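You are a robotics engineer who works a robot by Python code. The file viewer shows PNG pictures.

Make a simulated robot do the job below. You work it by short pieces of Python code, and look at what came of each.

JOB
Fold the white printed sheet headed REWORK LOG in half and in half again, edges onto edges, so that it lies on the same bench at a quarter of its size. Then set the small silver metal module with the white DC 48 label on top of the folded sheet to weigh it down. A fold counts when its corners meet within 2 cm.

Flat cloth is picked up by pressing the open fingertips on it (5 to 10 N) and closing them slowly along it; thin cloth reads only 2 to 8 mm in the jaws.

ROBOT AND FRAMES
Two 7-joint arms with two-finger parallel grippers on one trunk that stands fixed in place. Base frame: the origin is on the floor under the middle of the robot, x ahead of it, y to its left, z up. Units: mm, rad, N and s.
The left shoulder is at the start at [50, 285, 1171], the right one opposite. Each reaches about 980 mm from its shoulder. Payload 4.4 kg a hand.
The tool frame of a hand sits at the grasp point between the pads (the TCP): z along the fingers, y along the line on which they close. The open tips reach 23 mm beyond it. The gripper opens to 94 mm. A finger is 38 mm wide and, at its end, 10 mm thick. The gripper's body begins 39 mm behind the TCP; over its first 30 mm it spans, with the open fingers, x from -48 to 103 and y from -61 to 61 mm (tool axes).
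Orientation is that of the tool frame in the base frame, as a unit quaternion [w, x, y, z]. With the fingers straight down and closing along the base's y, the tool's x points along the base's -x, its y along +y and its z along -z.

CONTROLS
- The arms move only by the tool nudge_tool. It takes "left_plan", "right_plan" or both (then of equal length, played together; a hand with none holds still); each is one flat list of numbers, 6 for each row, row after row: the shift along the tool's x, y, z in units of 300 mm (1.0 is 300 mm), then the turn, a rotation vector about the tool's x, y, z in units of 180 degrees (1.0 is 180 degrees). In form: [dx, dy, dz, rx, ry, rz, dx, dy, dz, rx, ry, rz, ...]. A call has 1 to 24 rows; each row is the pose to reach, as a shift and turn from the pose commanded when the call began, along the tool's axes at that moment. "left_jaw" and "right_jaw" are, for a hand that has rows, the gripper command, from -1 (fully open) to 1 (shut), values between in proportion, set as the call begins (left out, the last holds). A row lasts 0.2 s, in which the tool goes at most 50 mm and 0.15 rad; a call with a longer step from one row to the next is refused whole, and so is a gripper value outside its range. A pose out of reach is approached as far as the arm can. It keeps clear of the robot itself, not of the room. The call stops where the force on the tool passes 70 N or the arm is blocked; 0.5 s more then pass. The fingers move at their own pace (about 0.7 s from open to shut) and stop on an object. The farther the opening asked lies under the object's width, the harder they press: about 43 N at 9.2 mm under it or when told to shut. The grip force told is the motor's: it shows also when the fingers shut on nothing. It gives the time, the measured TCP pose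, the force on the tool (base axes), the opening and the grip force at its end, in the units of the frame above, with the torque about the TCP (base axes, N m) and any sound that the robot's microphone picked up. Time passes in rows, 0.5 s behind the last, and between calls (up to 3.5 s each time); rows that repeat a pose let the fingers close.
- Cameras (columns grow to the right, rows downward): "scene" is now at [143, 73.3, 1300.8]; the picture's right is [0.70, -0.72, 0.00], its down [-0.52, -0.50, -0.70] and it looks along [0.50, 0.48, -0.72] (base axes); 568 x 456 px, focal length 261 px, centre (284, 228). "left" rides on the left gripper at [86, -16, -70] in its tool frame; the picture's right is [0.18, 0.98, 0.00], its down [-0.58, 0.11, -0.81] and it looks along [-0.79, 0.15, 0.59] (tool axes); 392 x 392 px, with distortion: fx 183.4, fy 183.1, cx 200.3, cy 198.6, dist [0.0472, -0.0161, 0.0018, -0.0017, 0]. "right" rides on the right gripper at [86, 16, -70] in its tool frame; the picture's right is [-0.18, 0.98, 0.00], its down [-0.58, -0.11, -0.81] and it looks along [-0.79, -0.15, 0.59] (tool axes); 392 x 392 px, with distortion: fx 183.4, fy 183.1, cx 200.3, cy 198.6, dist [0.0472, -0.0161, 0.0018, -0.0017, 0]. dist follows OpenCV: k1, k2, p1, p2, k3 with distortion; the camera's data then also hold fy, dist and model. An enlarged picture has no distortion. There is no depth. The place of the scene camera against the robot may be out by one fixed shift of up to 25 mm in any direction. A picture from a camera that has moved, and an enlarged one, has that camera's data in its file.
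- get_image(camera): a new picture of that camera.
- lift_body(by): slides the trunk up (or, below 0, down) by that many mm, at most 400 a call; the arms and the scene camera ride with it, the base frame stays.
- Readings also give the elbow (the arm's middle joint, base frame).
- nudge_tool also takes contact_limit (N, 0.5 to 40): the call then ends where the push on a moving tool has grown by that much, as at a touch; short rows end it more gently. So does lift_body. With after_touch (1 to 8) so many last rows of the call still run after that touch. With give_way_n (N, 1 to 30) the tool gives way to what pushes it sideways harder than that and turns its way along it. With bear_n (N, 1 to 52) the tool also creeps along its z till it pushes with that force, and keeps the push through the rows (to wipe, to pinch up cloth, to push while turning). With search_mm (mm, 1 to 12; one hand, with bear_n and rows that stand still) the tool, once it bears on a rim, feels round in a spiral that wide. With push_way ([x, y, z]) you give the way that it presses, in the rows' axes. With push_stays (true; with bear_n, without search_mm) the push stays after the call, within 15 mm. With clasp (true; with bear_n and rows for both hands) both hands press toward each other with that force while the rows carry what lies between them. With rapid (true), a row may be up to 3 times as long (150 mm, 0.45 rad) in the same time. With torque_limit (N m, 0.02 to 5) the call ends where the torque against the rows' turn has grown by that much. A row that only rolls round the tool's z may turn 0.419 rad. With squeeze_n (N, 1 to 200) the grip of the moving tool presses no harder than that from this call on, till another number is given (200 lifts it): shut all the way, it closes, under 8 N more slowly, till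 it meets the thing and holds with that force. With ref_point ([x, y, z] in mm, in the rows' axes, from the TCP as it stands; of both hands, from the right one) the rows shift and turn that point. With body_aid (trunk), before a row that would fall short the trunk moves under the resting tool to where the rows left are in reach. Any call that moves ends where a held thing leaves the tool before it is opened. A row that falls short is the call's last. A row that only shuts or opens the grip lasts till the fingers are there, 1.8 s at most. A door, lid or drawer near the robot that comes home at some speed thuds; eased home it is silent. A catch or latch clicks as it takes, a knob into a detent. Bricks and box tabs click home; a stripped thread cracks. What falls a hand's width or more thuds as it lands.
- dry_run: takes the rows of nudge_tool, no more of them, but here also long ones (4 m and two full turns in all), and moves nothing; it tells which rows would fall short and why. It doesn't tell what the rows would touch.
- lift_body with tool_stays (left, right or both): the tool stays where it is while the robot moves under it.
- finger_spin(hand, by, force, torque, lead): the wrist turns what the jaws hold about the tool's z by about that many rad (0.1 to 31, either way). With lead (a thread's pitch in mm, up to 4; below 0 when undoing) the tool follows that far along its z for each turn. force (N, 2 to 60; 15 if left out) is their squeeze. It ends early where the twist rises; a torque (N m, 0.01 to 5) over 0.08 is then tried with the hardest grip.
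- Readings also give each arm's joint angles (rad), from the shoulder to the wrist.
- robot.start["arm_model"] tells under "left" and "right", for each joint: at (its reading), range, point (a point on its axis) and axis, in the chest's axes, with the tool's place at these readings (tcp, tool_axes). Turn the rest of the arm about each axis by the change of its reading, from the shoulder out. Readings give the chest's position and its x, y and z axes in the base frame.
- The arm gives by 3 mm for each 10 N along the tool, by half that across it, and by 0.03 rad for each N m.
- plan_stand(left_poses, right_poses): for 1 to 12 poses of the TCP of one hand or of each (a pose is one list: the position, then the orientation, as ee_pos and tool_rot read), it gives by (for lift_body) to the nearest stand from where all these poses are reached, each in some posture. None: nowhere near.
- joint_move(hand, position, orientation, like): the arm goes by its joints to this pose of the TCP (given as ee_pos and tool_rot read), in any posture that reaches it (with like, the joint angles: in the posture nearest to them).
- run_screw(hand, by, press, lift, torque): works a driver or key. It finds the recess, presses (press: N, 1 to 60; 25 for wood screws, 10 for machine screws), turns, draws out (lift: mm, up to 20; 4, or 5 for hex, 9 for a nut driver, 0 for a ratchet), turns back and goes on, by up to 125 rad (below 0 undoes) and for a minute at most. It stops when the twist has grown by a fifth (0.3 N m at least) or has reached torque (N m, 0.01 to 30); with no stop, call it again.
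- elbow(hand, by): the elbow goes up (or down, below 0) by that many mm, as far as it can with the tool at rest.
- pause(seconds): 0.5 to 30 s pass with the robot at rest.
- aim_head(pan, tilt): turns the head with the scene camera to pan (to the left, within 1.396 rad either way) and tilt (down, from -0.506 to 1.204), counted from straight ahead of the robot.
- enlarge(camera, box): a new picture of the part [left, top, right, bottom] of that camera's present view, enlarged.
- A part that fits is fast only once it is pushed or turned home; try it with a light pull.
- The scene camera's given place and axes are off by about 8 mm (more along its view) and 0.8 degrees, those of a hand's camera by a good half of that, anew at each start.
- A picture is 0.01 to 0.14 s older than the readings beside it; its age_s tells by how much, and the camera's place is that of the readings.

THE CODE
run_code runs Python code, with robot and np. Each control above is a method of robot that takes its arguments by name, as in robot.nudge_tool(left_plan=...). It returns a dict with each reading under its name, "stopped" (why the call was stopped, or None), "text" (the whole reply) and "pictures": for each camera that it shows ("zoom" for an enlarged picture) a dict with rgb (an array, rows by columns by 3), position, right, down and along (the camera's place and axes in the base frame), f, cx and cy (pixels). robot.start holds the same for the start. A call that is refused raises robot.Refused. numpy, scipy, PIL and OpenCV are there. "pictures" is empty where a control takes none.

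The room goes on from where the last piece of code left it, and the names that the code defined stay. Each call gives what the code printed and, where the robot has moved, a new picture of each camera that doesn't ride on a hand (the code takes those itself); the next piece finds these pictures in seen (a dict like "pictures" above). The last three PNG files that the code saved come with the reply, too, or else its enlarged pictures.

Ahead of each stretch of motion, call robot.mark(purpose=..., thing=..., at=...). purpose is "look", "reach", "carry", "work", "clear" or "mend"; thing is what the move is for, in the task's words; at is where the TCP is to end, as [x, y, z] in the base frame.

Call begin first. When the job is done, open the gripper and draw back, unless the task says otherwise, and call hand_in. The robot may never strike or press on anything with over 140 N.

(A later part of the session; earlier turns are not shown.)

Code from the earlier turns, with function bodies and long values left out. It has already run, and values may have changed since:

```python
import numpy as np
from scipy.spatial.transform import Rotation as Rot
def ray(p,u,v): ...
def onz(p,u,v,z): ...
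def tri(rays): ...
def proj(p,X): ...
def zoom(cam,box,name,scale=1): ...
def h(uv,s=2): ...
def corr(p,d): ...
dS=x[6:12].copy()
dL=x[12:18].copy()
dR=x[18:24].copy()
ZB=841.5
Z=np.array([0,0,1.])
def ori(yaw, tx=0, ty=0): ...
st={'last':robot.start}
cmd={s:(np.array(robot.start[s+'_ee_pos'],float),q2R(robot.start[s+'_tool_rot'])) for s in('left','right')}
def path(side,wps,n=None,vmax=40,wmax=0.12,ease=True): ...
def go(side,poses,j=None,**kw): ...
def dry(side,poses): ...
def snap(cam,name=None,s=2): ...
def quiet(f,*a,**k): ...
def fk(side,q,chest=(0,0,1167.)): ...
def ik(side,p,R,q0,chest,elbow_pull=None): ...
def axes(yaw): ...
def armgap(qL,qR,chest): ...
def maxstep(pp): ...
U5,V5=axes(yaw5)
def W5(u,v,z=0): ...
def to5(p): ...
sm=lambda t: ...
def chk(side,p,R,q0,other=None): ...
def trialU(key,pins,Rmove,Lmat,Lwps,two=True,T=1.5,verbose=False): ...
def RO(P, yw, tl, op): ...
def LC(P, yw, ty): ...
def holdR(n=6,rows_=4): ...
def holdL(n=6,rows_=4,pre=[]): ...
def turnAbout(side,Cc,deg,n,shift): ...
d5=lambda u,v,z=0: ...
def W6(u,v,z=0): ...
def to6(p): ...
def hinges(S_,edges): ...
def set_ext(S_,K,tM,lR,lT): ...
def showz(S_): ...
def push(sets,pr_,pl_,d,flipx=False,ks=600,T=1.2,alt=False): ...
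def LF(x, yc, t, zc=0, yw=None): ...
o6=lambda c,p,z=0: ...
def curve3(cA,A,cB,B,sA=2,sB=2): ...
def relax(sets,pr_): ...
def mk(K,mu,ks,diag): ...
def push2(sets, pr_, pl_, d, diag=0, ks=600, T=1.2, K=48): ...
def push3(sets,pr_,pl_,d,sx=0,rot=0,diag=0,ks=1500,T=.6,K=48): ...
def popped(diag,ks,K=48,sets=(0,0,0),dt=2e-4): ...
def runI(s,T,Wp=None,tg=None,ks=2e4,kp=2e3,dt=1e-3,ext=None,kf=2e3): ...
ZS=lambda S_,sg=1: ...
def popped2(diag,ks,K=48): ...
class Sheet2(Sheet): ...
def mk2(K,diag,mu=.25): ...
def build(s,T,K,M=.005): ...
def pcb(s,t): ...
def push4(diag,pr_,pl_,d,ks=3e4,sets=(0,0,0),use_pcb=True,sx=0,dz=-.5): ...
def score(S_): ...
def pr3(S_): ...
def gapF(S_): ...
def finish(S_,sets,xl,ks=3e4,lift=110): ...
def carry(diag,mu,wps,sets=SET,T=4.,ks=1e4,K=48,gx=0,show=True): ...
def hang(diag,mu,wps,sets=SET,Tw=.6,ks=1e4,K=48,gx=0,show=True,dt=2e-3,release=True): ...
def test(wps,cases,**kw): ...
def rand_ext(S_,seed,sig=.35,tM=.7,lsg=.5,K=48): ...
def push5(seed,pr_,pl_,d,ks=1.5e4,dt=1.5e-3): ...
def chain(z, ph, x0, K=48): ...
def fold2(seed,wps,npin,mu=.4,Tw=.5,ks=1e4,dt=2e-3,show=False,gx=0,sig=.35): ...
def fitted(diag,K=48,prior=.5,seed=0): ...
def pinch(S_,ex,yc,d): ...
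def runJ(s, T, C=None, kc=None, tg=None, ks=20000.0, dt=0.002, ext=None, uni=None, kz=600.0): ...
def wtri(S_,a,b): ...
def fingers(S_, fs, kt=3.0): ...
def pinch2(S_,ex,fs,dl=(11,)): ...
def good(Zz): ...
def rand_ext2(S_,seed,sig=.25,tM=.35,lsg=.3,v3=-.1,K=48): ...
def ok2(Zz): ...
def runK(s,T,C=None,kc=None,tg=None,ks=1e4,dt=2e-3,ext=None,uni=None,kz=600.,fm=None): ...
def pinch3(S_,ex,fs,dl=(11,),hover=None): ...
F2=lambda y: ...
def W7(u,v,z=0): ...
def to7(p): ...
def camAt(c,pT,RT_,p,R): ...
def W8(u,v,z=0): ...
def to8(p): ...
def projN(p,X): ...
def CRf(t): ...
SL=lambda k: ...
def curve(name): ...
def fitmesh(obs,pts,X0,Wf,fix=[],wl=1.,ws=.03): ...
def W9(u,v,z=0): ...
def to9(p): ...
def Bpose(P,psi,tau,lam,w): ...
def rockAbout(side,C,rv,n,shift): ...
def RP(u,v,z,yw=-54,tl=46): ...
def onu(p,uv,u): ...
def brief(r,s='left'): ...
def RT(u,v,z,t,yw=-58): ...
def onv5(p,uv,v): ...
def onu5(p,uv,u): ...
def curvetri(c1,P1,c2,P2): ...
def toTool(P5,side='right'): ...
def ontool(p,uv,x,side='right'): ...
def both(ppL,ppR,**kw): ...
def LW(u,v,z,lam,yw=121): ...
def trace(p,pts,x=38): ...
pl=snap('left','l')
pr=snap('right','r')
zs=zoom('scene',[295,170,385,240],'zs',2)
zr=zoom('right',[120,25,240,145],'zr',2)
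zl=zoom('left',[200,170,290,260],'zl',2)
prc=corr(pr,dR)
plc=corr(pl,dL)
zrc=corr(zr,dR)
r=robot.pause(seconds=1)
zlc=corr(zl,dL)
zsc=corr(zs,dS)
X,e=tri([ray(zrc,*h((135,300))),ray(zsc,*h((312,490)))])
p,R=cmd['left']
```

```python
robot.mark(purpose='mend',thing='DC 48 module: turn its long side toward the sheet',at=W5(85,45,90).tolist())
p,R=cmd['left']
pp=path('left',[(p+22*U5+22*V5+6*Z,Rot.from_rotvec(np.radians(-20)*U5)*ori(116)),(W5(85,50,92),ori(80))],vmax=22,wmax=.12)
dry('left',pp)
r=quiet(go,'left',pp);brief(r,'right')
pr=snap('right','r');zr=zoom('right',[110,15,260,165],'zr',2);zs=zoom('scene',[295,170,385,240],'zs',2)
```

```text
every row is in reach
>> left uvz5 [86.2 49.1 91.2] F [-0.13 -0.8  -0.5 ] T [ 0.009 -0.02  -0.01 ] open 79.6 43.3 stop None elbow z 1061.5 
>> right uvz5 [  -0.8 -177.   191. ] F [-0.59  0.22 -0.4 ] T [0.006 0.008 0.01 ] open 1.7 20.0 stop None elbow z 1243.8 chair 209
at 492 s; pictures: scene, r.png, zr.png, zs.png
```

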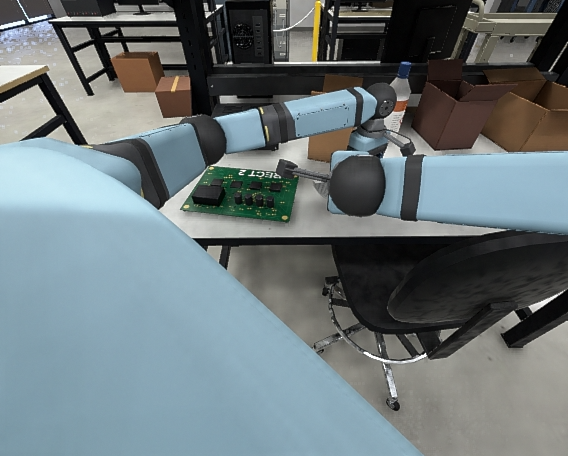

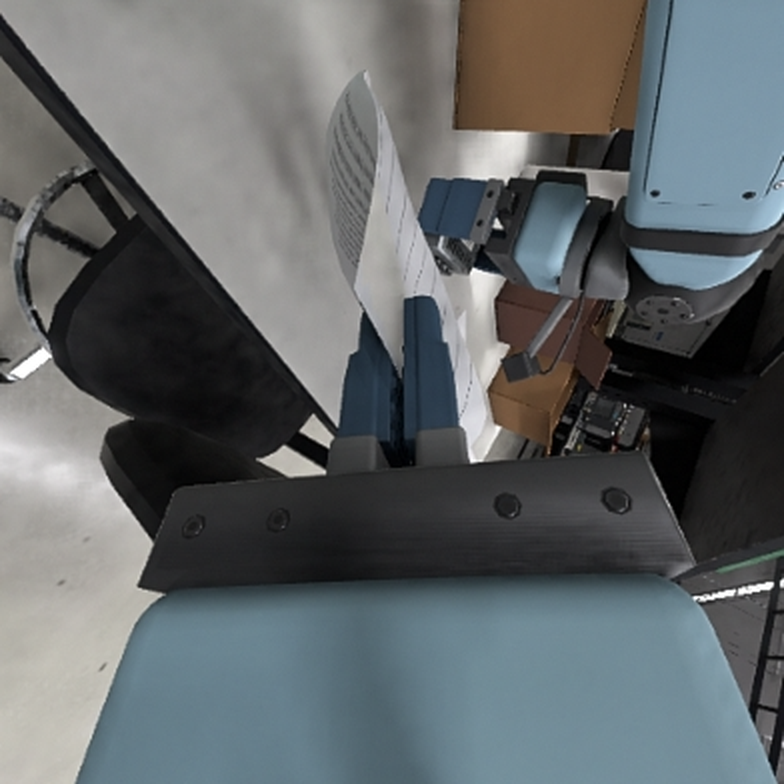

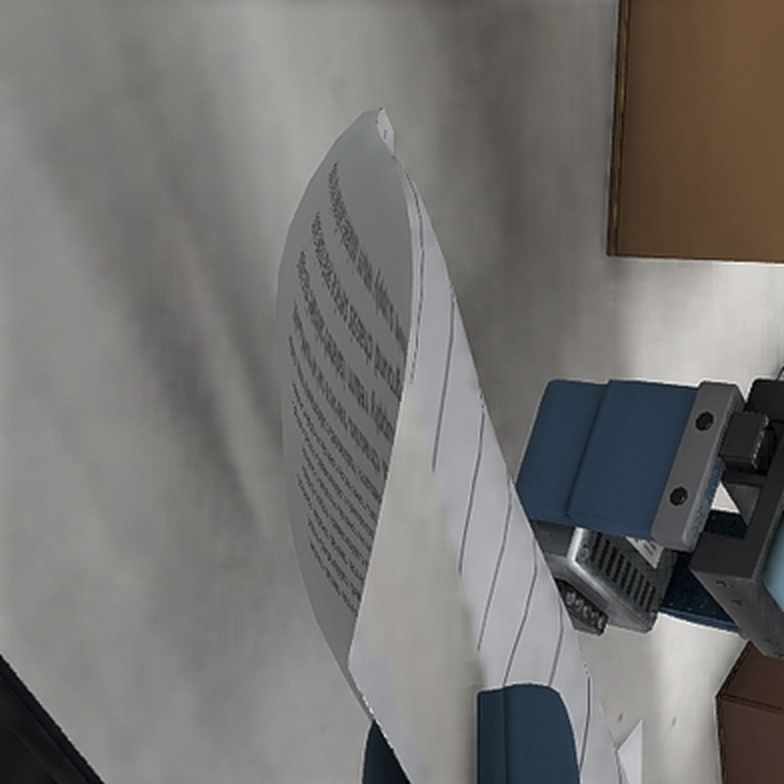

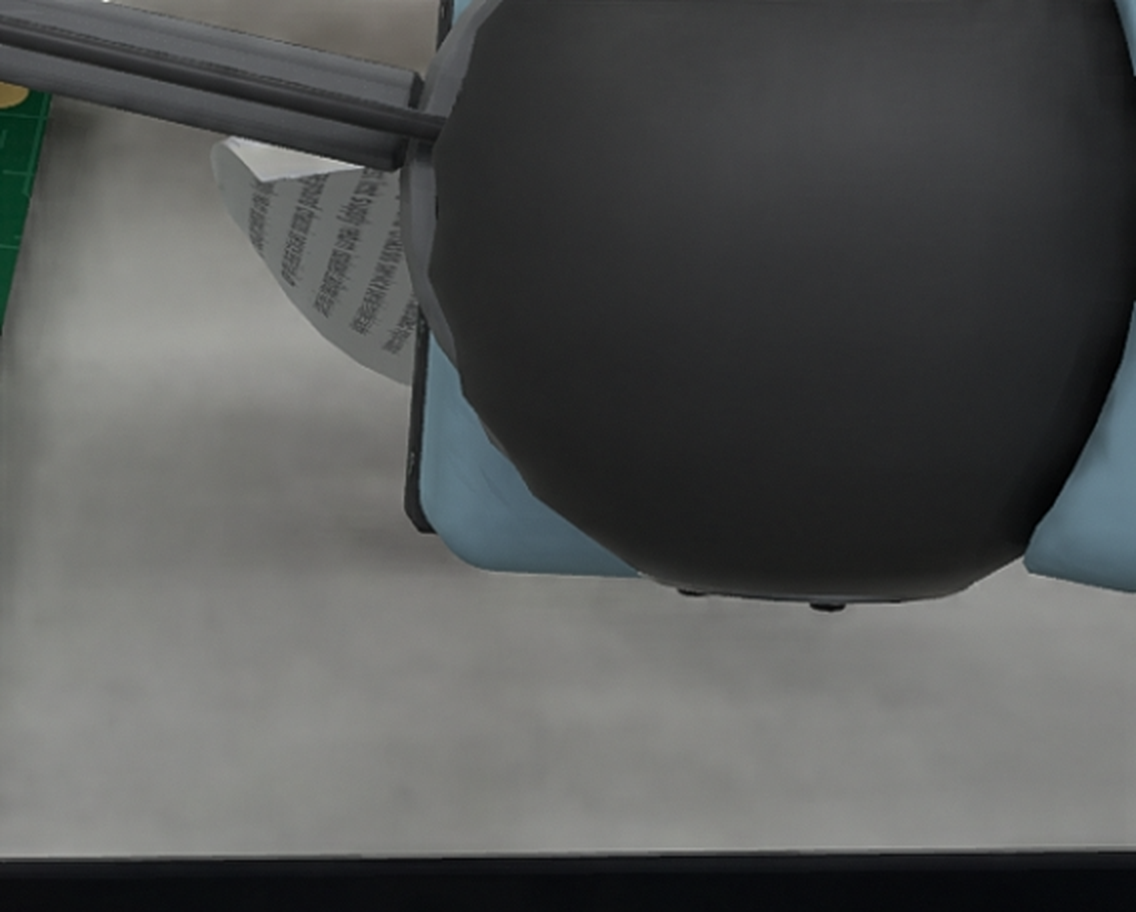

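```python
pl=snap('left','l')
prc=corr(pr,dR);plc=corr(pl,dL);zrc=corr(zr,dR);zsc=corr(zs,dS)
trace(zrc,[(349,658),(385,490),(410,340),(413,230),(398,165),(380,130),(381,107)])
for uv in[(381,107),(310,185),(280,260),(278,350),(290,520),(320,615)]: print(uv,[onu5(zrc,uv,u).round().tolist() for u in(-35,0,35,70,100)])
```

```text
(349, 658) [ -39. -184.  189.]
(385, 490) [ -39. -162.  176.] s 25 dep 29
(410, 340) [ -40. -133.  159.] s 59 dep 31
(413, 230) [ -40. -103.  138.] s 95 dep 35
(398, 165) [-41. -80. 118.] s 126 dep 40
(380, 130) [-41. -64. 103.] s 148 dep 44
(381, 107) [-42. -52.  94.] s 163 dep 36
(381, 107) [[-35.0, -26.0, 72.0], [-0.0, 118.0, -48.0], [35.0, 262.0, -168.0], [70.0, 406.0, -288.0], [100.0, 529.0, -390.0]]
(310, 185) [[-35.0, -69.0, 88.0], [0.0, 44.0, -21.0], [35.0, 158.0, -129.0], [70.0, 271.0, -238.0], [100.0, 368.0, -331.0]]
(280, 260) [[-35.0, -101.0, 108.0], [0.0, -10.0, 13.0], [35.0, 81.0, -81.0], [70.0, 172.0, -175.0], [100.0, 250.0, -256.0]]
(278, 350) [[-35.0, -129.0, 132.0], [-0.0, -57.0, 54.0], [35.0, 14.0, -24.0], [70.0, 85.0, -101.0], [100.0, 146.0, -168.0]]
(290, 520) [[-35.0, -163.0, 164.0], [0.0, -117.0, 108.0], [35.0, -70.0, 53.0], [70.0, -23.0, -2.0], [100.0, 17.0, -49.0]]
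(320, 615) [[-35.0, -176.0, 178.0], [0.0, -138.0, 133.0], [35.0, -100.0, 88.0], [70.0, -62.0, 44.0], [100.0, -30.0, 5.0]]
at 492 s; pictures: l.png
```

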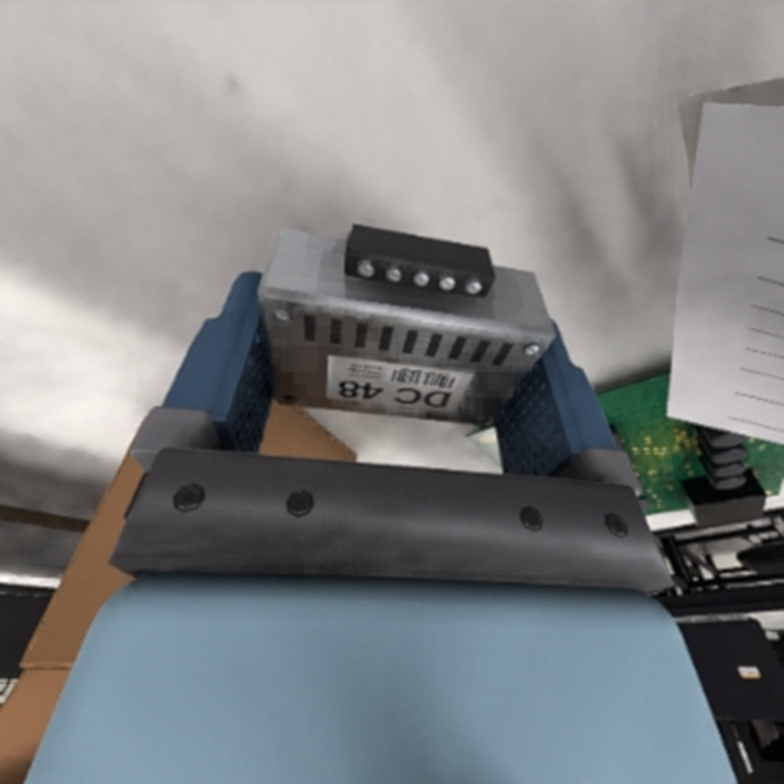

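```python
X,e=tri([ray(zrc,*h((381,107))),ray(plc,*h((668,415)))]);print('crease corner',to5(X).round(1),e)
X,e=tri([ray(zrc,*h((320,615))),ray(plc,*h((680,97)))]);print('inner open corner',to5(X).round(1),e)
for uv in[(704,101),(680,97)]: print(uv,[to5(onz(plc,*h(uv),ZB+z)).round().tolist() for z in(10,25,40,60,80)])
for uv in[(704,101),(692,180),(676,290),(668,415)]:
    o,d=ray(plc,*h(uv));print(uv,[[round(float(x)) for x in proj(prc,o+d*t)] for t in(110,130,150,170)],[to5(o+d*t).round().tolist() for t in(130,170)])
```

```text
crease corner [-33.1 -11.1  63.5] [3.1, 3.1]
inner open corner [ 80.7 -45.4  27.4] [3.5, 3.5]
(704, 101) [[62.0, -54.0, 10.0], [71.0, -49.0, 25.0], [81.0, -44.0, 40.0], [93.0, -37.0, 60.0], [106.0, -30.0, 80.0]]
(680, 97) [[68.0, -48.0, 10.0], [77.0, -44.0, 25.0], [86.0, -39.0, 40.0], [97.0, -33.0, 60.0], [109.0, -27.0, 80.0]]
(704, 101) [[201, 144], [190, 139], [178, 133], [167, 127]] [[91.0, -39.0, 56.0], [70.0, -50.0, 23.0]]
(692, 180) [[204, 137], [194, 130], [183, 123], [171, 116]] [[78.0, -32.0, 63.0], [54.0, -41.0, 32.0]]
(676, 290) [[213, 127], [204, 117], [194, 107], [183, 96]] [[59.0, -21.0, 78.0], [29.0, -26.0, 52.0]]
(668, 415) [[229, 115], [222, 102], [215, 87], [207, 72]] [[41.0, -7.0, 103.0], [5.0, -8.0, 85.0]]
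at 492 s; pictures: none, as the robot has not moved
```

```python
def LE(u,v,z,lam,yw=-140):
    R=Rot.from_rotvec(np.radians(-lam)*axes(yw+90)[0])*ori(yw)
    return (W5(u,v,z)-R.apply([-24,0,30.7]),R)
r=st['last'];ch=np.array(r['chest position']);qL=np.array(r['left_joint angles']);qR=np.array(r['right_joint angles'])
Pm=W5(62,22,86)
ppL=path('left',[(Pm,ori(48))],n=5)
ppL+=[(Pm,ori(y)) for y in (34,13,-9,-31,-53,-74,-88)]
sv=cmd['left'];cmd['left']=ppL[-1]
ppL+=path('left',[LE(20,-14,42,7,-120),LE(-2,-35,20,15)],n=12);cmd['left']=sv
ppR=path('right',[RT(0,-205,160,44,-50)],n=8)
q=qL.copy();qq=ik('right',*ppR[-1],qR,ch)
for i,(p,R) in enumerate(ppL):
    q=ik('left',p,R,q,ch)
    if i%4==3: chk('left',p,R,q,qq);print('    cam',to5(p+R.apply([86,-16,-70])).round())
q=chk('left',*LE(-2,-80,14,15),q,ik('right',*RT(0,-150,165,56,-50),qR,ch));print(to5(fk('left',q,ch)[0][3]).round())
dry('left',ppL)
robot.mark(purpose='work',thing='REWORK LOG sheet: stop its far edge with the module',at=LE(-2,-78,14,15)[0].tolist())
r=both(ppL,ppR)
pl=snap('left','l');pr=snap('right','r')
```

```text
[64. 25. 87.] err 0.0 chair 309.0 arms 213.0 q [ 1.14  0.78 -1.14  1.47  1.26 -1.65  1.51] wrist [ 64.  25. 249.]
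    cam [ 98. -56. 157.]
[62. 22. 86.] err 0.0 chair 307.0 arms 215.0 q [ 1.18  0.8  -1.22  1.48  1.3  -1.61  0.47] wrist [ 62.  22. 248.]
    cam [  9. -47. 156.]
[62. 22. 86.] err 0.0 chair 307.0 arms 218.0 q [ 1.24  0.81 -1.3   1.48  1.34 -1.57 -0.9 ] wrist [ 62.  22. 248.]
    cam [-16.  61. 156.]
[28. 20. 80.] err 0.0 chair 316.0 arms 230.0 q [ 1.21  0.9  -1.29  1.53  1.41 -1.54 -1.23] wrist [ 23.  29. 242.]
    cam [-37.  84. 144.]
[ 7.  7. 65.] err 0.0 chair 313.0 arms 233.0 q [ 1.17  0.94 -1.29  1.55  1.5  -1.53 -1.6 ] wrist [  0.  32. 225.]
    cam [-35.  95. 121.]
[-3. -4. 43.] err 0.0 chair 305.0 arms 232.0 q [ 1.14  0.93 -1.3   1.52  1.57 -1.56 -1.9 ] wrist [ -3.  38. 200.]
    cam [-20.  97.  89.]
[ -3. -49.  37.] err 0.0 chair 267.0 arms 143.0 q [ 1.11  0.96 -1.3   1.65  1.56 -1.53 -1.79] wrist [ -3.  -7. 194.]
[-387. -114.  237.]
left hand would fall short: row 16, 17, 18, 19, 20, 21, 22, 23, 24 (row 16: joint 6, 7 at its end (1 is at the shoulder); short by 3.0 mm and 1.833 rad; another posture of the arm reaches the last pose; with body_aid the robot looks for a place from which the rows are in reach)
Traceback (most recent call last):
  File "code371", line 18, in <module>
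    r=both(ppL,ppR)
  File "code355", line 3, in both
    r=robot.nudge_tool(left_plan=rows('left',ppL),right_plan=rows('right',ppR),**kw);st['last']=r
Refused: row 3 steps farther than a row can; nothing moved
at 492 s; pictures: scene
```

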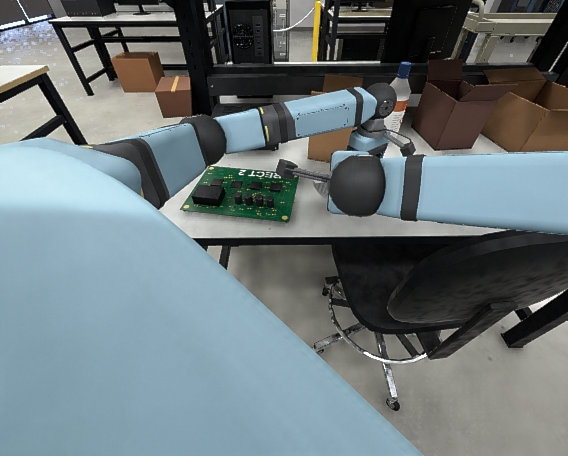

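```python
ppL=path('left',[(Pm,ori(52))],n=6)
ppL+=[(Pm,ori(y)) for y in (38,18,-3,-24,-45,-66,-82)]
ppR=path('right',[RT(0,-205,160,44,-50)],n=9)
dry('left',ppL)
r=both(ppL,ppR)
pr=snap('right','r0')
if not r['stopped']:
    ppL=path('left',[LE(20,-14,44,7,-118),LE(-2,-35,22,15)],n=12);print(maxstep(ppL));dry('left',ppL)
    r=quiet(go,'left',ppL);brief(r,'right')
pl=snap('left','l');pr=snap('right','r')
```

```text
every row is in reach
>> left uvz5 [63.6 22.6 84.3] F [ 0.5  -0.66 -0.7 ] T [-0.022  0.005  0.02 ] open 79.6 42.8 stop None elbow z 1090.0 
>> right uvz5 [ 1.000e-01 -2.044e+02  1.606e+02] F [ 0.37 -0.17  0.  ] T [ 0.027  0.017 -0.03 ] open 1.6 19.8 stop None elbow z 1242.6 chair 190
arm gap 215.0
(np.float64(10.402706064229045), 0.10076701706490021)
every row is in reach
>> left uvz5 [-0.4 -4.2 45.1] F [ 0.26 -0.47 -1.6 ] T [0.042 0.004 0.02 ] open 79.6 43.0 stop None elbow z 1082.0 
>> right uvz5 [ 1.000e-01 -2.045e+02  1.606e+02] F [-1.09  0.24 -0.1 ] T [0.   0.   0.02] open 1.6 19.4 stop None elbow z 1242.9 chair 190
at 498 s; pictures: scene, r0.png, l.png, r.png
```

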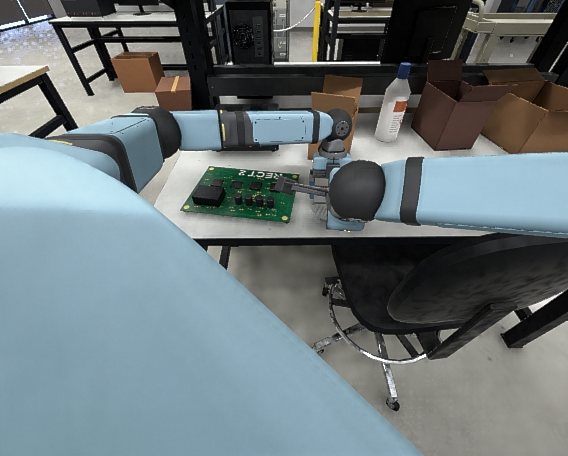

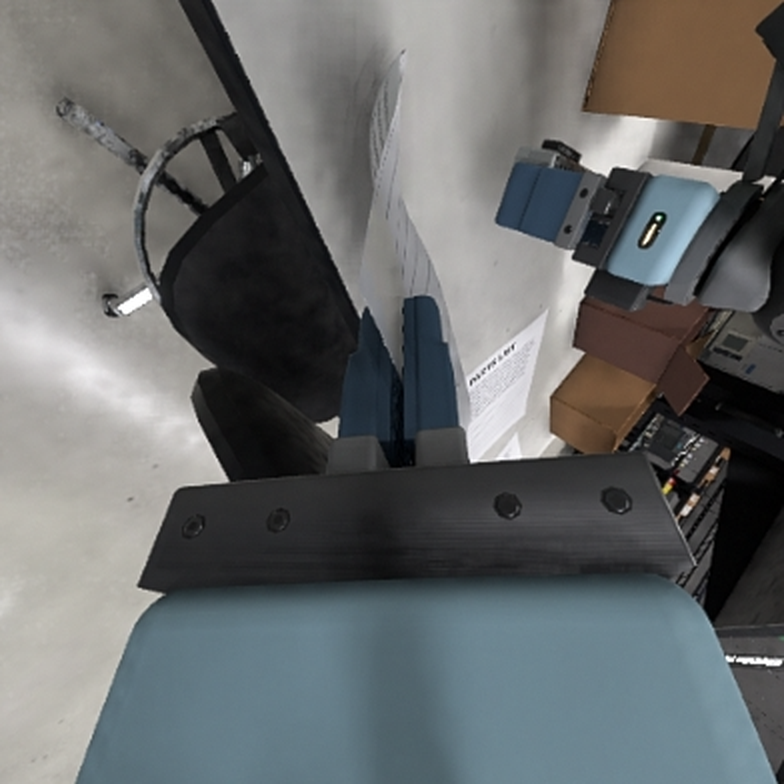

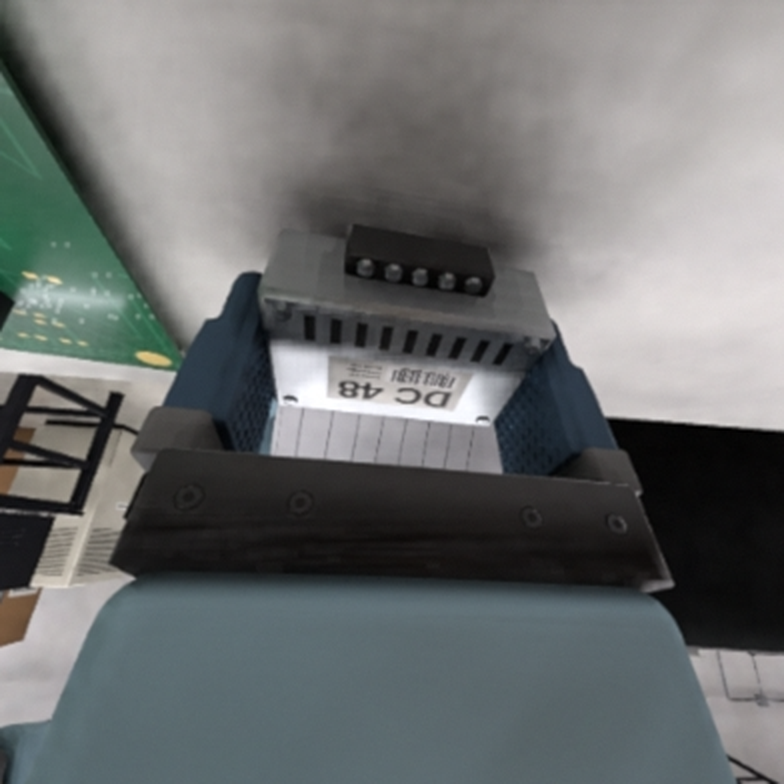

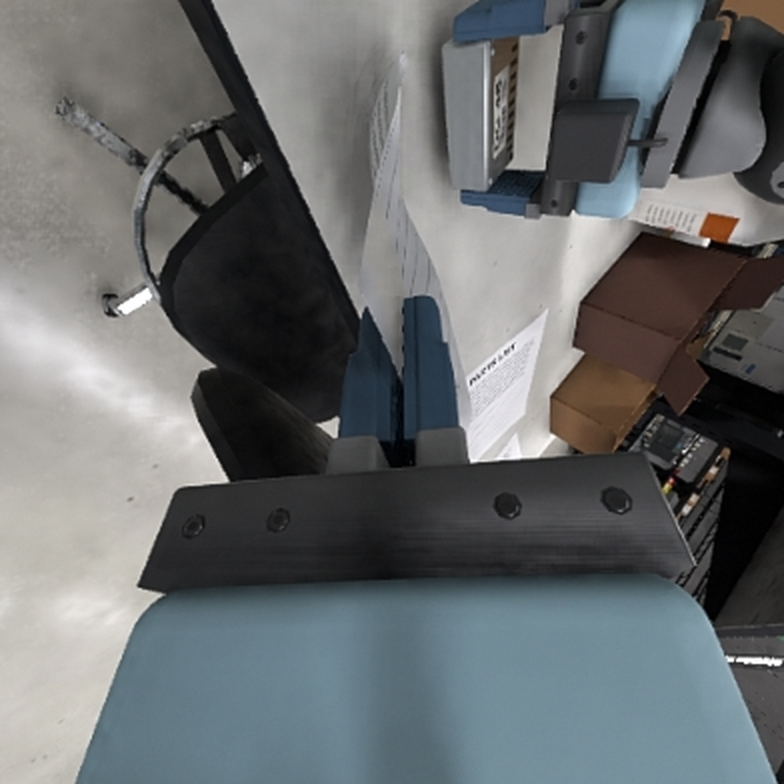

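```python
zr=zoom('right',[150,5,290,145],'zr',2);zs=zoom('scene',[295,170,385,240],'zs',2)
prc=corr(pr,dR);plc=corr(pl,dL);zrc=corr(zr,dR)
trace(prc,[(360,282),(370,215),(383,160),(394,115),(400,85),(403,50)])
for x in (33,36,40): print(x,ontool(prc,(403,50),x)[1].round())
p,R=cmd['left'];E=p+R.apply([-24,40,30.7]);print(to5(E),proj(prc,E)*2 if isinstance(proj(prc,E),np.ndarray) else np.array(proj(prc,E))*2,np.array(proj(prc,p+R.apply([-24,-40,30.7])))*2)
```

```text
(360, 282) [ -38. -207.  158.]
(370, 215) [ -38. -187.  138.] s 28 dep 44
(383, 160) [ -39. -163.  116.] s 60 dep 41
(394, 115) [ -40. -135.   92.] s 97 dep 41
(400, 85) [ -40. -110.   70.] s 131 dep 42
(403, 50) [-41. -71.  32.] s 185 dep 44
33 [-37. -54.  13.]
36 [-39. -64.  24.]
40 [-43. -79.  40.]
[ 37.99390781 -34.30190374  22.        ] [447.37201737 181.23427222] [435.96697767  25.72911009]
at 498 s; pictures: zr.png, zs.png
```

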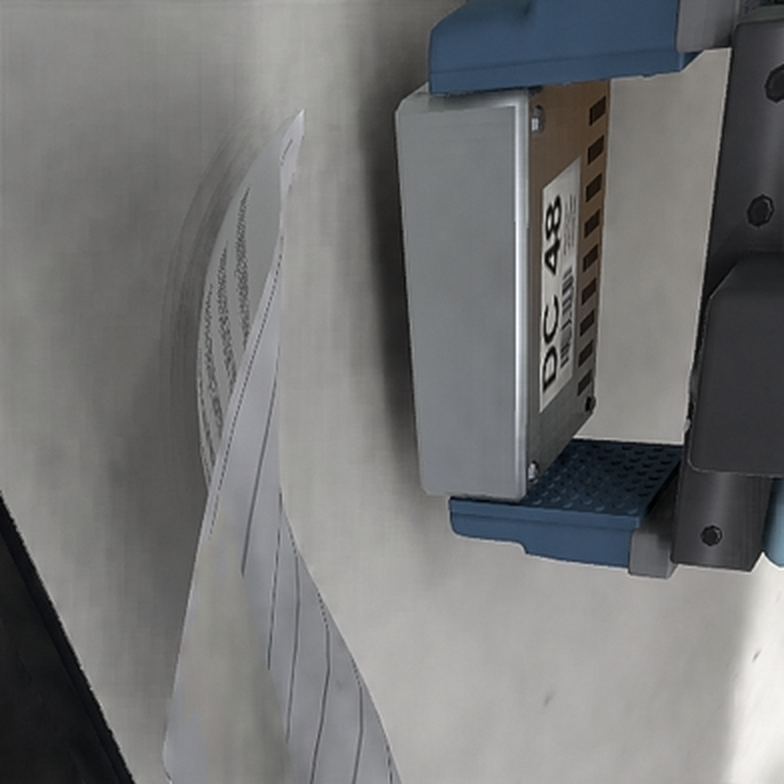

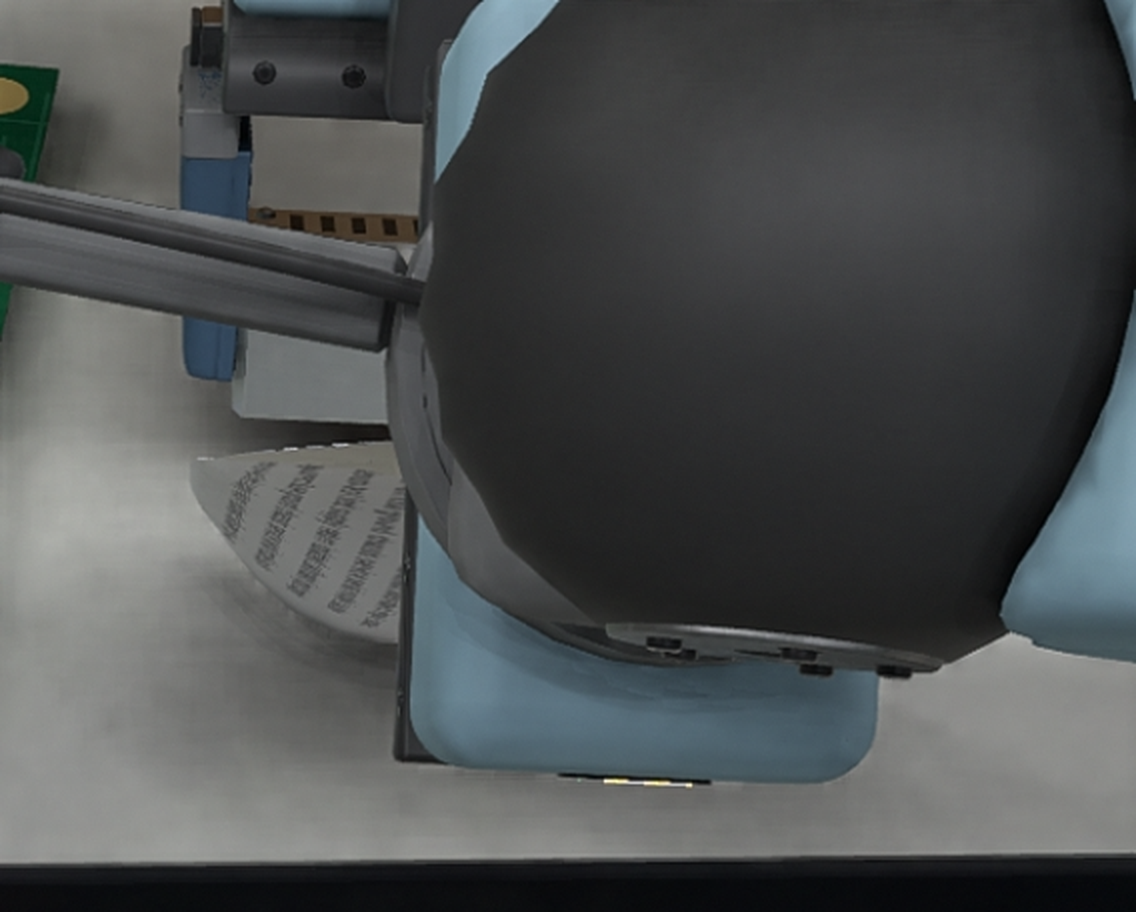

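```python
ppL=path('left',[LE(-2,-40,38,15),LE(-2,-62,38,15),LE(-2,-76,24,15),LE(-2,-84,14.5,15)],n=12)
ppR=[cmd['right']]*4+path('right',[RT(0,-204,164,53,-50)],n=8)
r=both(ppL,ppR)
pr=snap('right','r0')
robot.mark(purpose='work',thing='REWORK LOG sheet: bend it at the middle for the second fold',at=RT(0,-150,165,56,-50)[0].tolist())
if not r['stopped']:
    r=quiet(go,'right',path('right',[RT(0,-186,168,57,-50)],n=6));brief(r,'left')
pr=snap('right','r');zs=zoom('scene',[295,170,385,240],'zs',2)
```

```text
>> left uvz5 [ -2.1 -52.2  37.4] F [-0.41 -0.18 -0.9 ] T [ 0.031 -0.025  0.01 ] open 79.6 42.2 stop None elbow z 1079.5 
>> right uvz5 [   1.6 -202.8  164.8] F [ 0.23 -0.19  0.2 ] T [-0.025 -0.031  0.02 ] open 2.0 20.2 stop None elbow z 1237.1 chair 191
arm gap 190.0
>> right uvz5 [   0.6 -184.8  169.4] F [-0.37  0.17  0.6 ] T [-0.034 -0.011  0.   ] open 2.3 21.1 stop None elbow z 1229.8 chair 197
>> left uvz5 [ -2.1 -52.1  37.5] F [ 0.82  1.01 -1.2 ] T [0.042 0.004 0.   ] open 79.6 42.9 stop None elbow z 1079.5
at 503 s; pictures: scene, r0.png, r.png, zs.png
```

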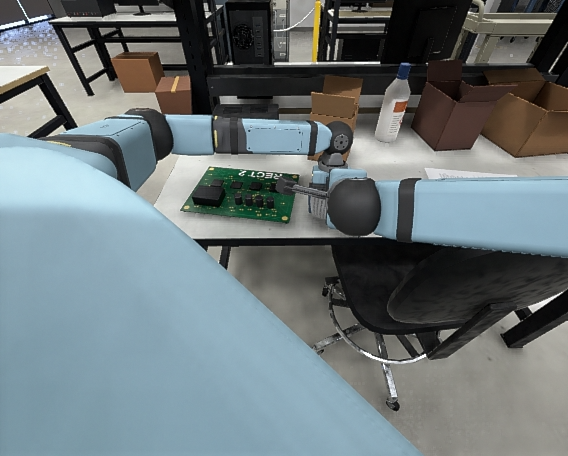

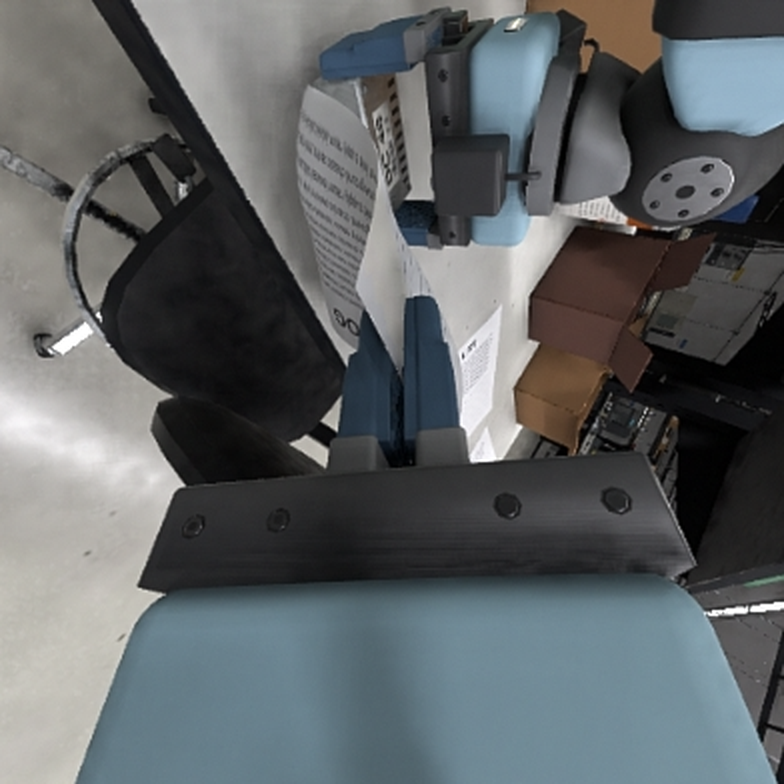

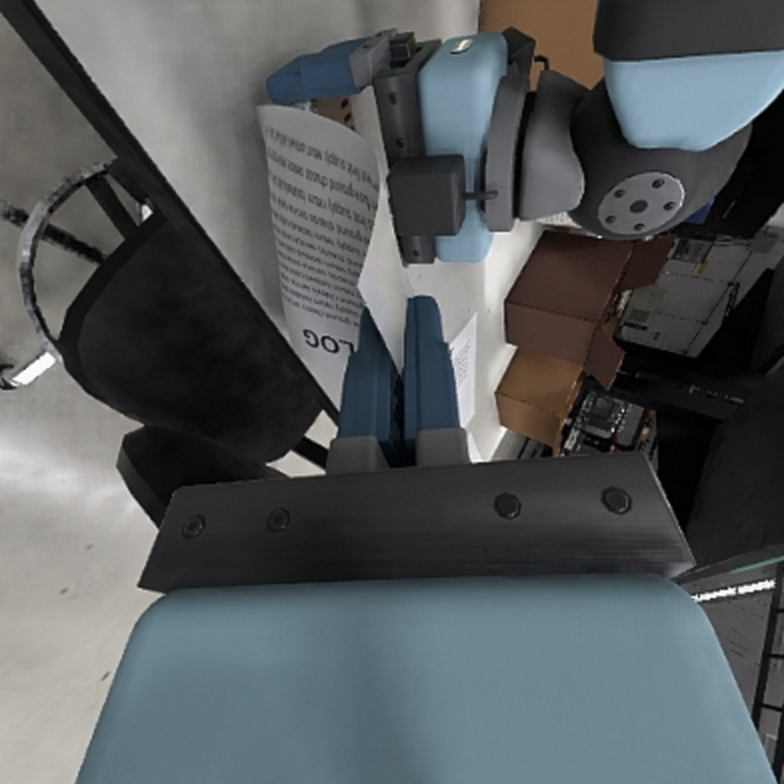

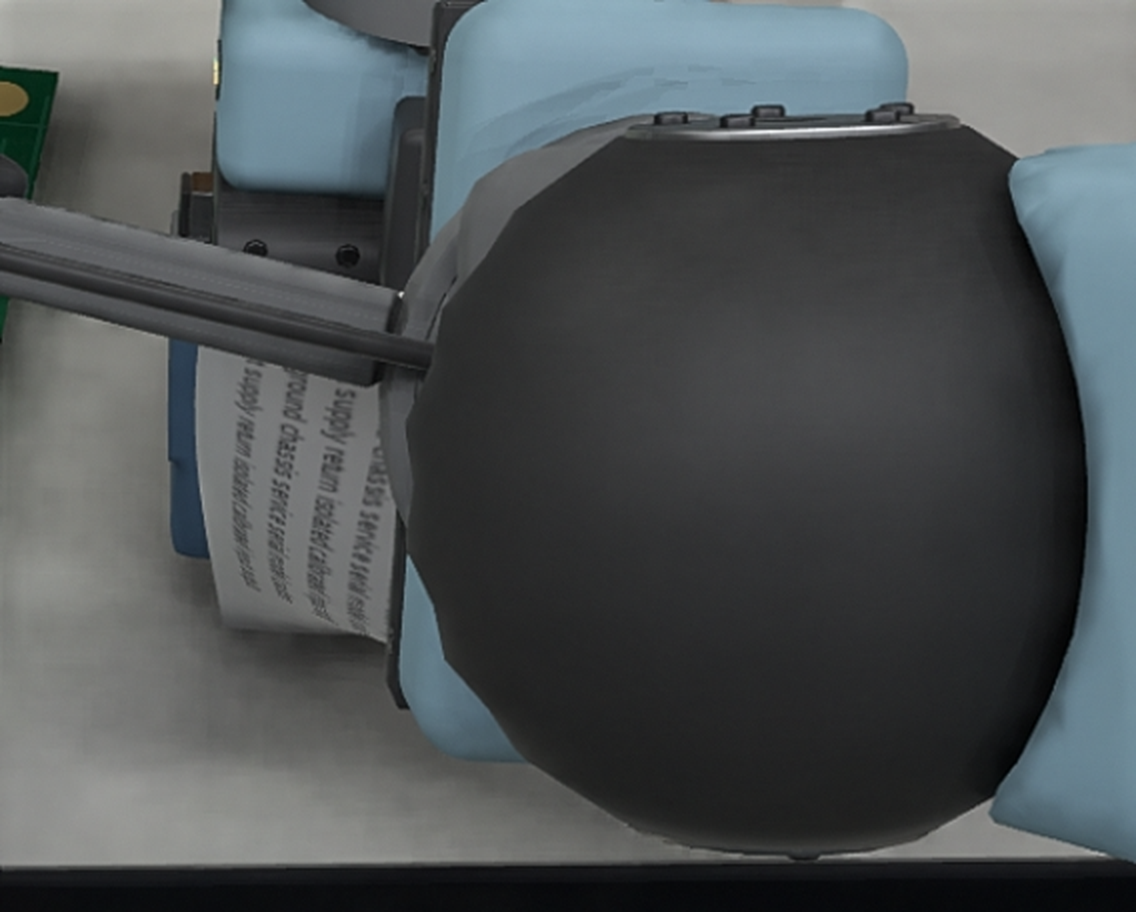

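```python
zr=zoom('right',[100,25,290,215],'zr',2);pl=snap('left','l')
prc=corr(pr,dR);plc=corr(pl,dL);zrc=corr(zr,dR)
trace(prc,[(358,283),(372,230),(379,185),(374,152),(358,133),(328,117),(295,109),(257,105)])
print('edge',[[to5(onz(prc,*h(uv),ZB+z)).round().tolist() for z in(1,15)] for uv in[(257,105),(267,170),(277,250),(292,350)]])
```

```text
(358, 283) [ -37. -189.  167.]
(372, 230) [ -38. -170.  157.] s 21 dep 26
(379, 185) [ -38. -149.  145.] s 44 dep 30
(374, 152) [ -39. -131.  130.] s 69 dep 38
(358, 133) [ -39. -118.  114.] s 89 dep 52
(328, 117) [ -39. -105.   89.] s 117 dep 63
(295, 109) [-40. -98.  63.] s 144 dep 74
(257, 105) [-40. -94.  34.] s 173 dep 82
edge [[[-32.0, -69.0, 1.0], [-35.0, -80.0, 15.0]], [[-3.0, -80.0, 1.0], [-8.0, -90.0, 15.0]], [[39.0, -99.0, 1.0], [31.0, -108.0, 15.0]], [[110.0, -127.0, 1.0], [98.0, -134.0, 15.0]]]
at 503 s; pictures: zr.png, l.png
```

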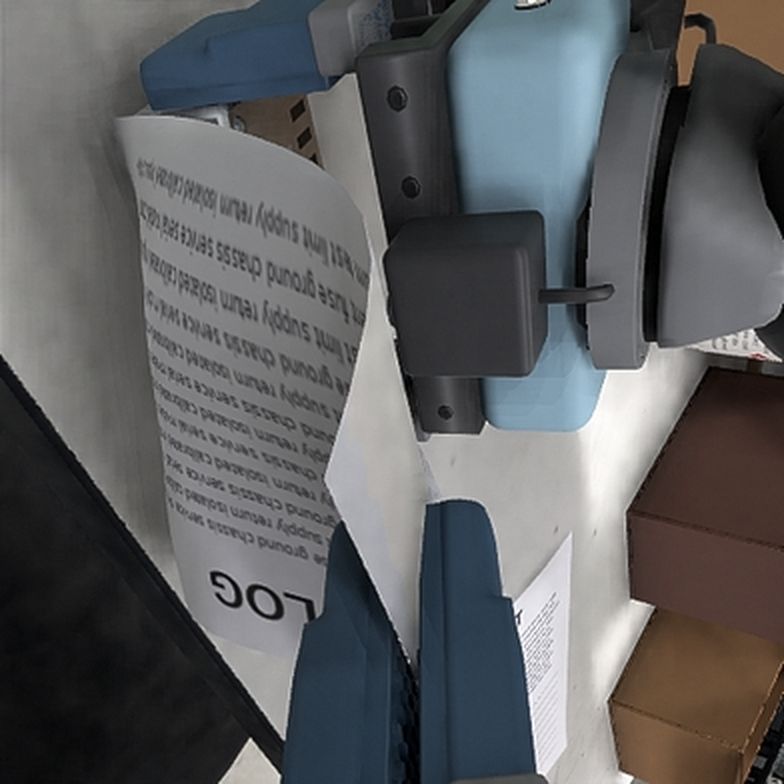

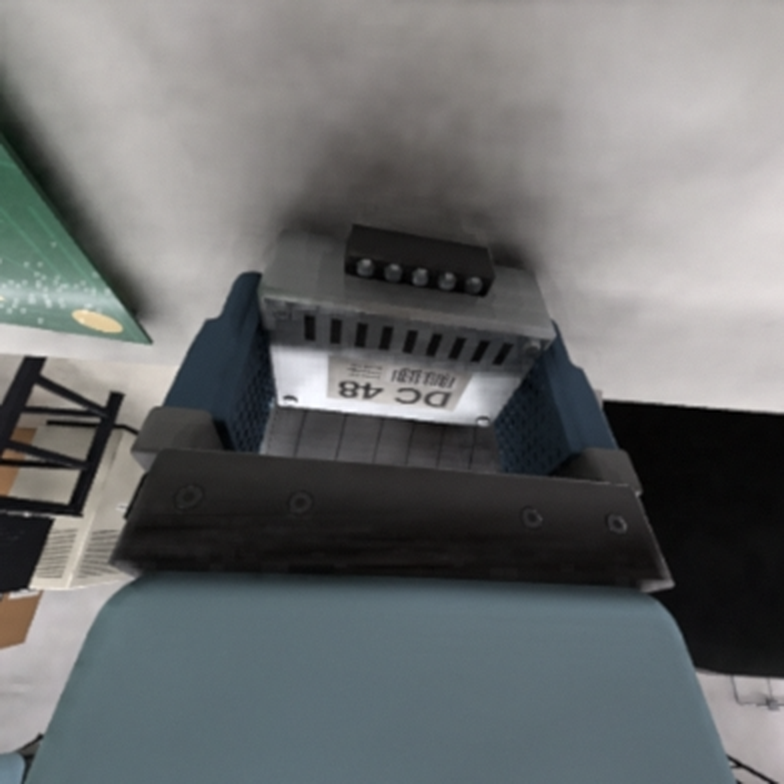

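```python
zsc=corr(zs,dS)
X,e=tri([ray(zrc,*h((115,117))),ray(zsc,*h((222,628)))]);print('corner',to5(X).round(1),e)
for n,a,b in[('t1 end',(137,162),(253,590)),('t1 return',(228,206),(243,455)),('t2 return',(205,243),(283,520)),('t1 supply',(290,230),(243,405))]:
    X,e=tri([ray(zrc,*h(a)),ray(zsc,*h(b))]);print(n,to5(X).round(1),e)
print('scene edge',[to5(onz(zsc,*h(uv),ZB+1)).round().tolist() for uv in[(222,628),(300,632),(385,640)]])
p,R=cmd['left']
for c in([-24,-40,30.7],[-24,-40,1.7]): P=p+R.apply(c);print(to5(P).round(),np.round(np.array(proj(zsc,P))*2),np.round(np.array(proj(zrc,P))*2))
P=p+R.apply([-12,-48,23]);print('fingertip',np.round(np.array(proj(zsc,P))*2),np.round(np.array(proj(zrc,P))*2))
zr2=zoom('right',[110,35,170,95],'zr2',2);zs2=zoom('scene',[305,195,335,227],'zs2',2)
```

```text
corner [-34.  -77.8   9.6] [0.1, 0.1]
t1 end [-30.5 -96.7  37.2] [0.8, 0.8]
t1 return [ -36.6 -128.9   99.1] [0.2, 0.2]
t2 return [ -27.3 -123.4   81.2] [1.1, 1.1]
t1 supply [ -37.6 -137.5  119.3] [1.4, 1.4]
scene edge [[-34.0, -69.0, 1.0], [-17.0, -68.0, 1.0], [0.0, -69.0, 1.0]]
[-42. -85.  14.] [184. 630.] [92. 88.]
[-42. -77.  43.] [194. 502.] [190.  74.]
fingertip [147. 567.] [126.  27.]
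at 503 s; pictures: zr2.png, zs2.png
```

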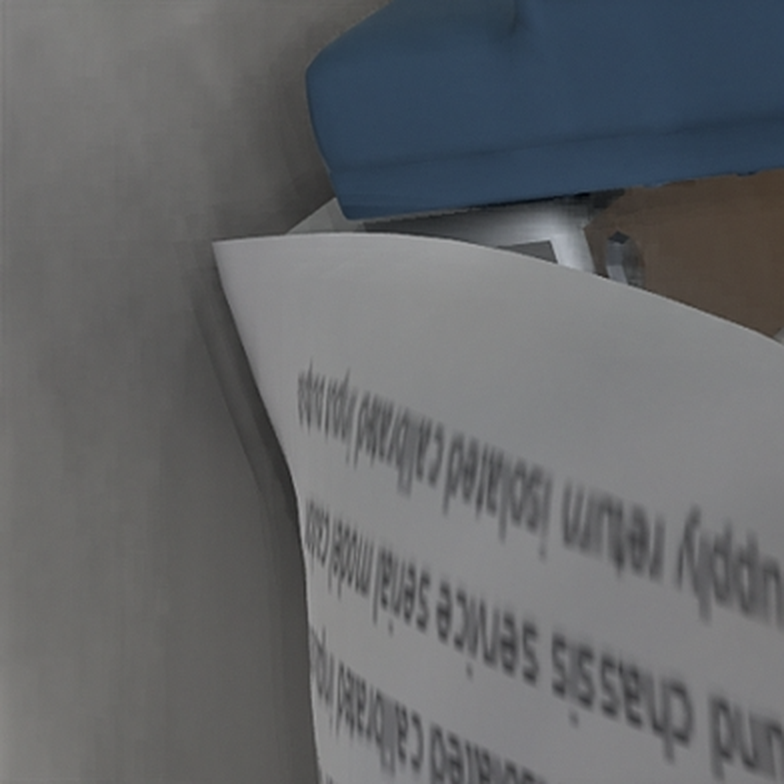

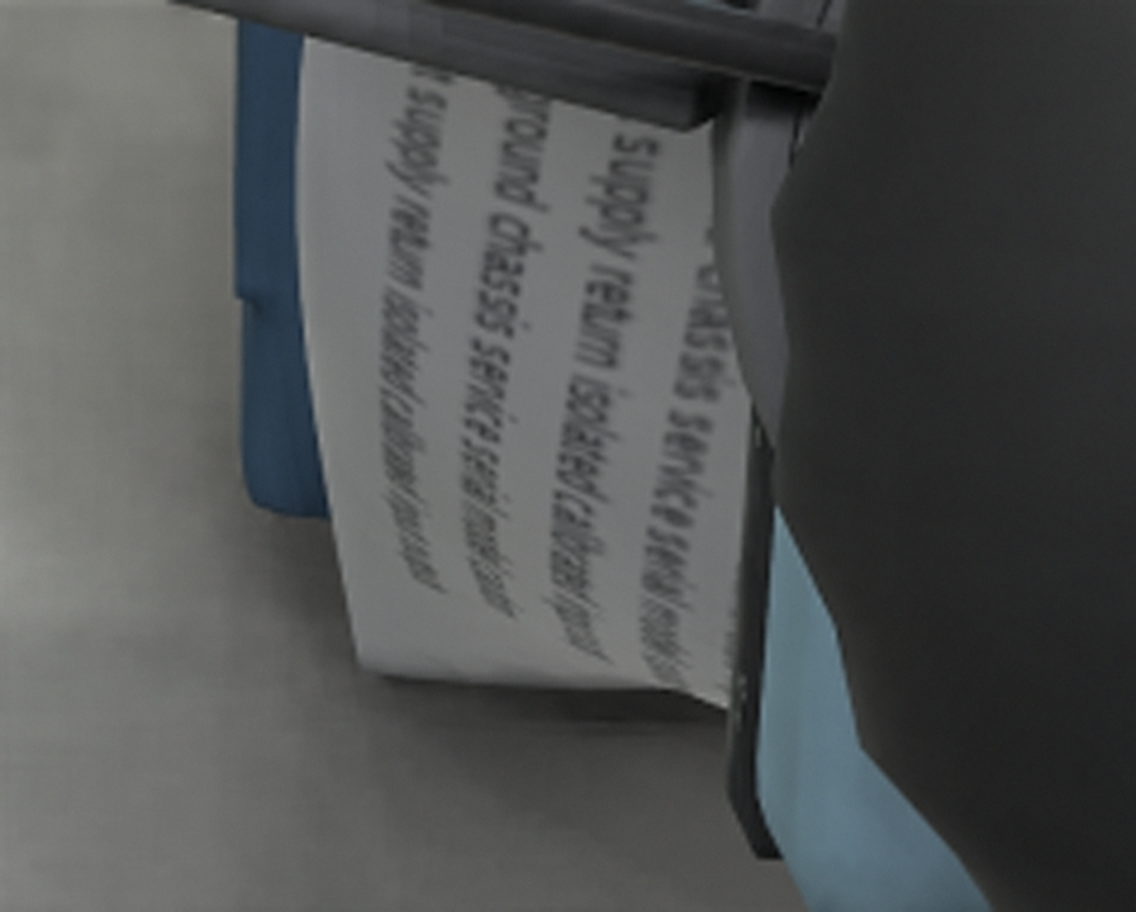

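```python
from scipy.optimize import brentq
def chain(v,z,t,B,w=(.45,.38,.17)):
    a=90-t-4;P=[np.array([v,z])+(-2.5)*np.array([np.cos(np.radians(a)),-np.sin(np.radians(a))])];A=[]
    for k in range(4):
        if k: a+=B*w[k-1]
        A.append(a);P.append(P[-1]+52.75*np.array([np.cos(np.radians(a)),-np.sin(np.radians(a))]))
    return np.array(P),A
def solve(v,t,Ev,Ez,tipz):
    def f(B):
        P,A=chain(v,0,t,B);P[:,1]+=tipz-P[4,1];s=(Ez-P[4,1])/(P[3,1]-P[4,1]);return P[4,0]+s*(P[3,0]-P[4,0])-(Ev-2)
    B=brentq(f,-20,100);P,A=chain(v,0,t,B);z=tipz-P[4,1];P[:,1]+=z;return z,B,P,A
plan=[(-185,56,-84,15,15,1),(-180,50,-84,18,18,8),(-165,46,-85,21,23,9),(-145,42,-85,24,28,9),(-125,39,-84,27,32,9),(-110,37,-82,29,35,8)]
r=st['last'];ch=np.array(r['chest position']);q=np.array(r['left_joint angles']);qq=np.array(r['right_joint angles']);WP=[]
for v,t,Ev,Ez,lam,tz in plan:
    z,B,P,A=solve(v,t,Ev,Ez,tz);L=LE(-2,Ev,Ez,lam);Rr=RT(0,v,z,t,-50);WP.append((L,Rr))
    qq=ik('right',*Rr,qq,ch);q=ik('left',*L,q,ch)
    print('z %.0f B %.0f'%(z,B),np.round(A),P[[2,4]].round().tolist(),'box',to5(L[0]+L[1].apply([-48,0,-42]))[1:].round(),'low',min(to5(L[0]+L[1].apply(c))[2] for c in([22,0,30.7],[31,0,22],[103,-16,-50])).round(1),'gap',armgap(q,qq,ch).round(),'errR',np.linalg.norm(fk('right',qq,ch)[1]-Rr[0]).round(1),q.round(2)[4:])
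dry('left',[w[0] for w in WP]);dry('right',[w[1] for w in WP])
```

```text
z 170 B 50 [30. 53. 72. 80.] [[-109.0, 103.0], [-84.0, 1.0]] box [-88.  91.] low 3.1 gap 172.0 errR 0.0 [ 1.56 -1.53 -1.78]
z 183 B 44 [36. 56. 72. 80.] [[-110.0, 110.0], [-84.0, 8.0]] box [-84.  95.] low 3.8 gap 173.0 errR 0.0 [ 1.6  -1.55 -1.81]
z 192 B 46 [40. 61. 78. 86.] [[-101.0, 113.0], [-86.0, 9.0]] box [-79.  97.] low 3.0 gap 170.0 errR 0.0 [ 1.68 -1.58 -1.84]
z 198 B 50 [44. 67. 86. 94.] [[-88.0, 114.0], [-88.0, 9.0]] box [-72.  99.] low 2.4 gap 162.0 errR 0.0 [ 1.75 -1.62 -1.88]
z 200 B 56 [ 47.  72.  94. 103.] [[-75.0, 113.0], [-90.0, 9.0]] box [-66. 101.] low 2.6 gap 154.0 errR 0.0 [ 1.81 -1.65 -1.9 ]
z 199 B 61 [ 49.  76. 100. 110.] [[-65.0, 110.0], [-92.0, 8.0]] box [-60. 102.] low 2.6 gap 148.0 errR 0.0 [ 1.85 -1.68 -1.92]
every row is in reach
every row is in reach
at 503 s; pictures: scene
```

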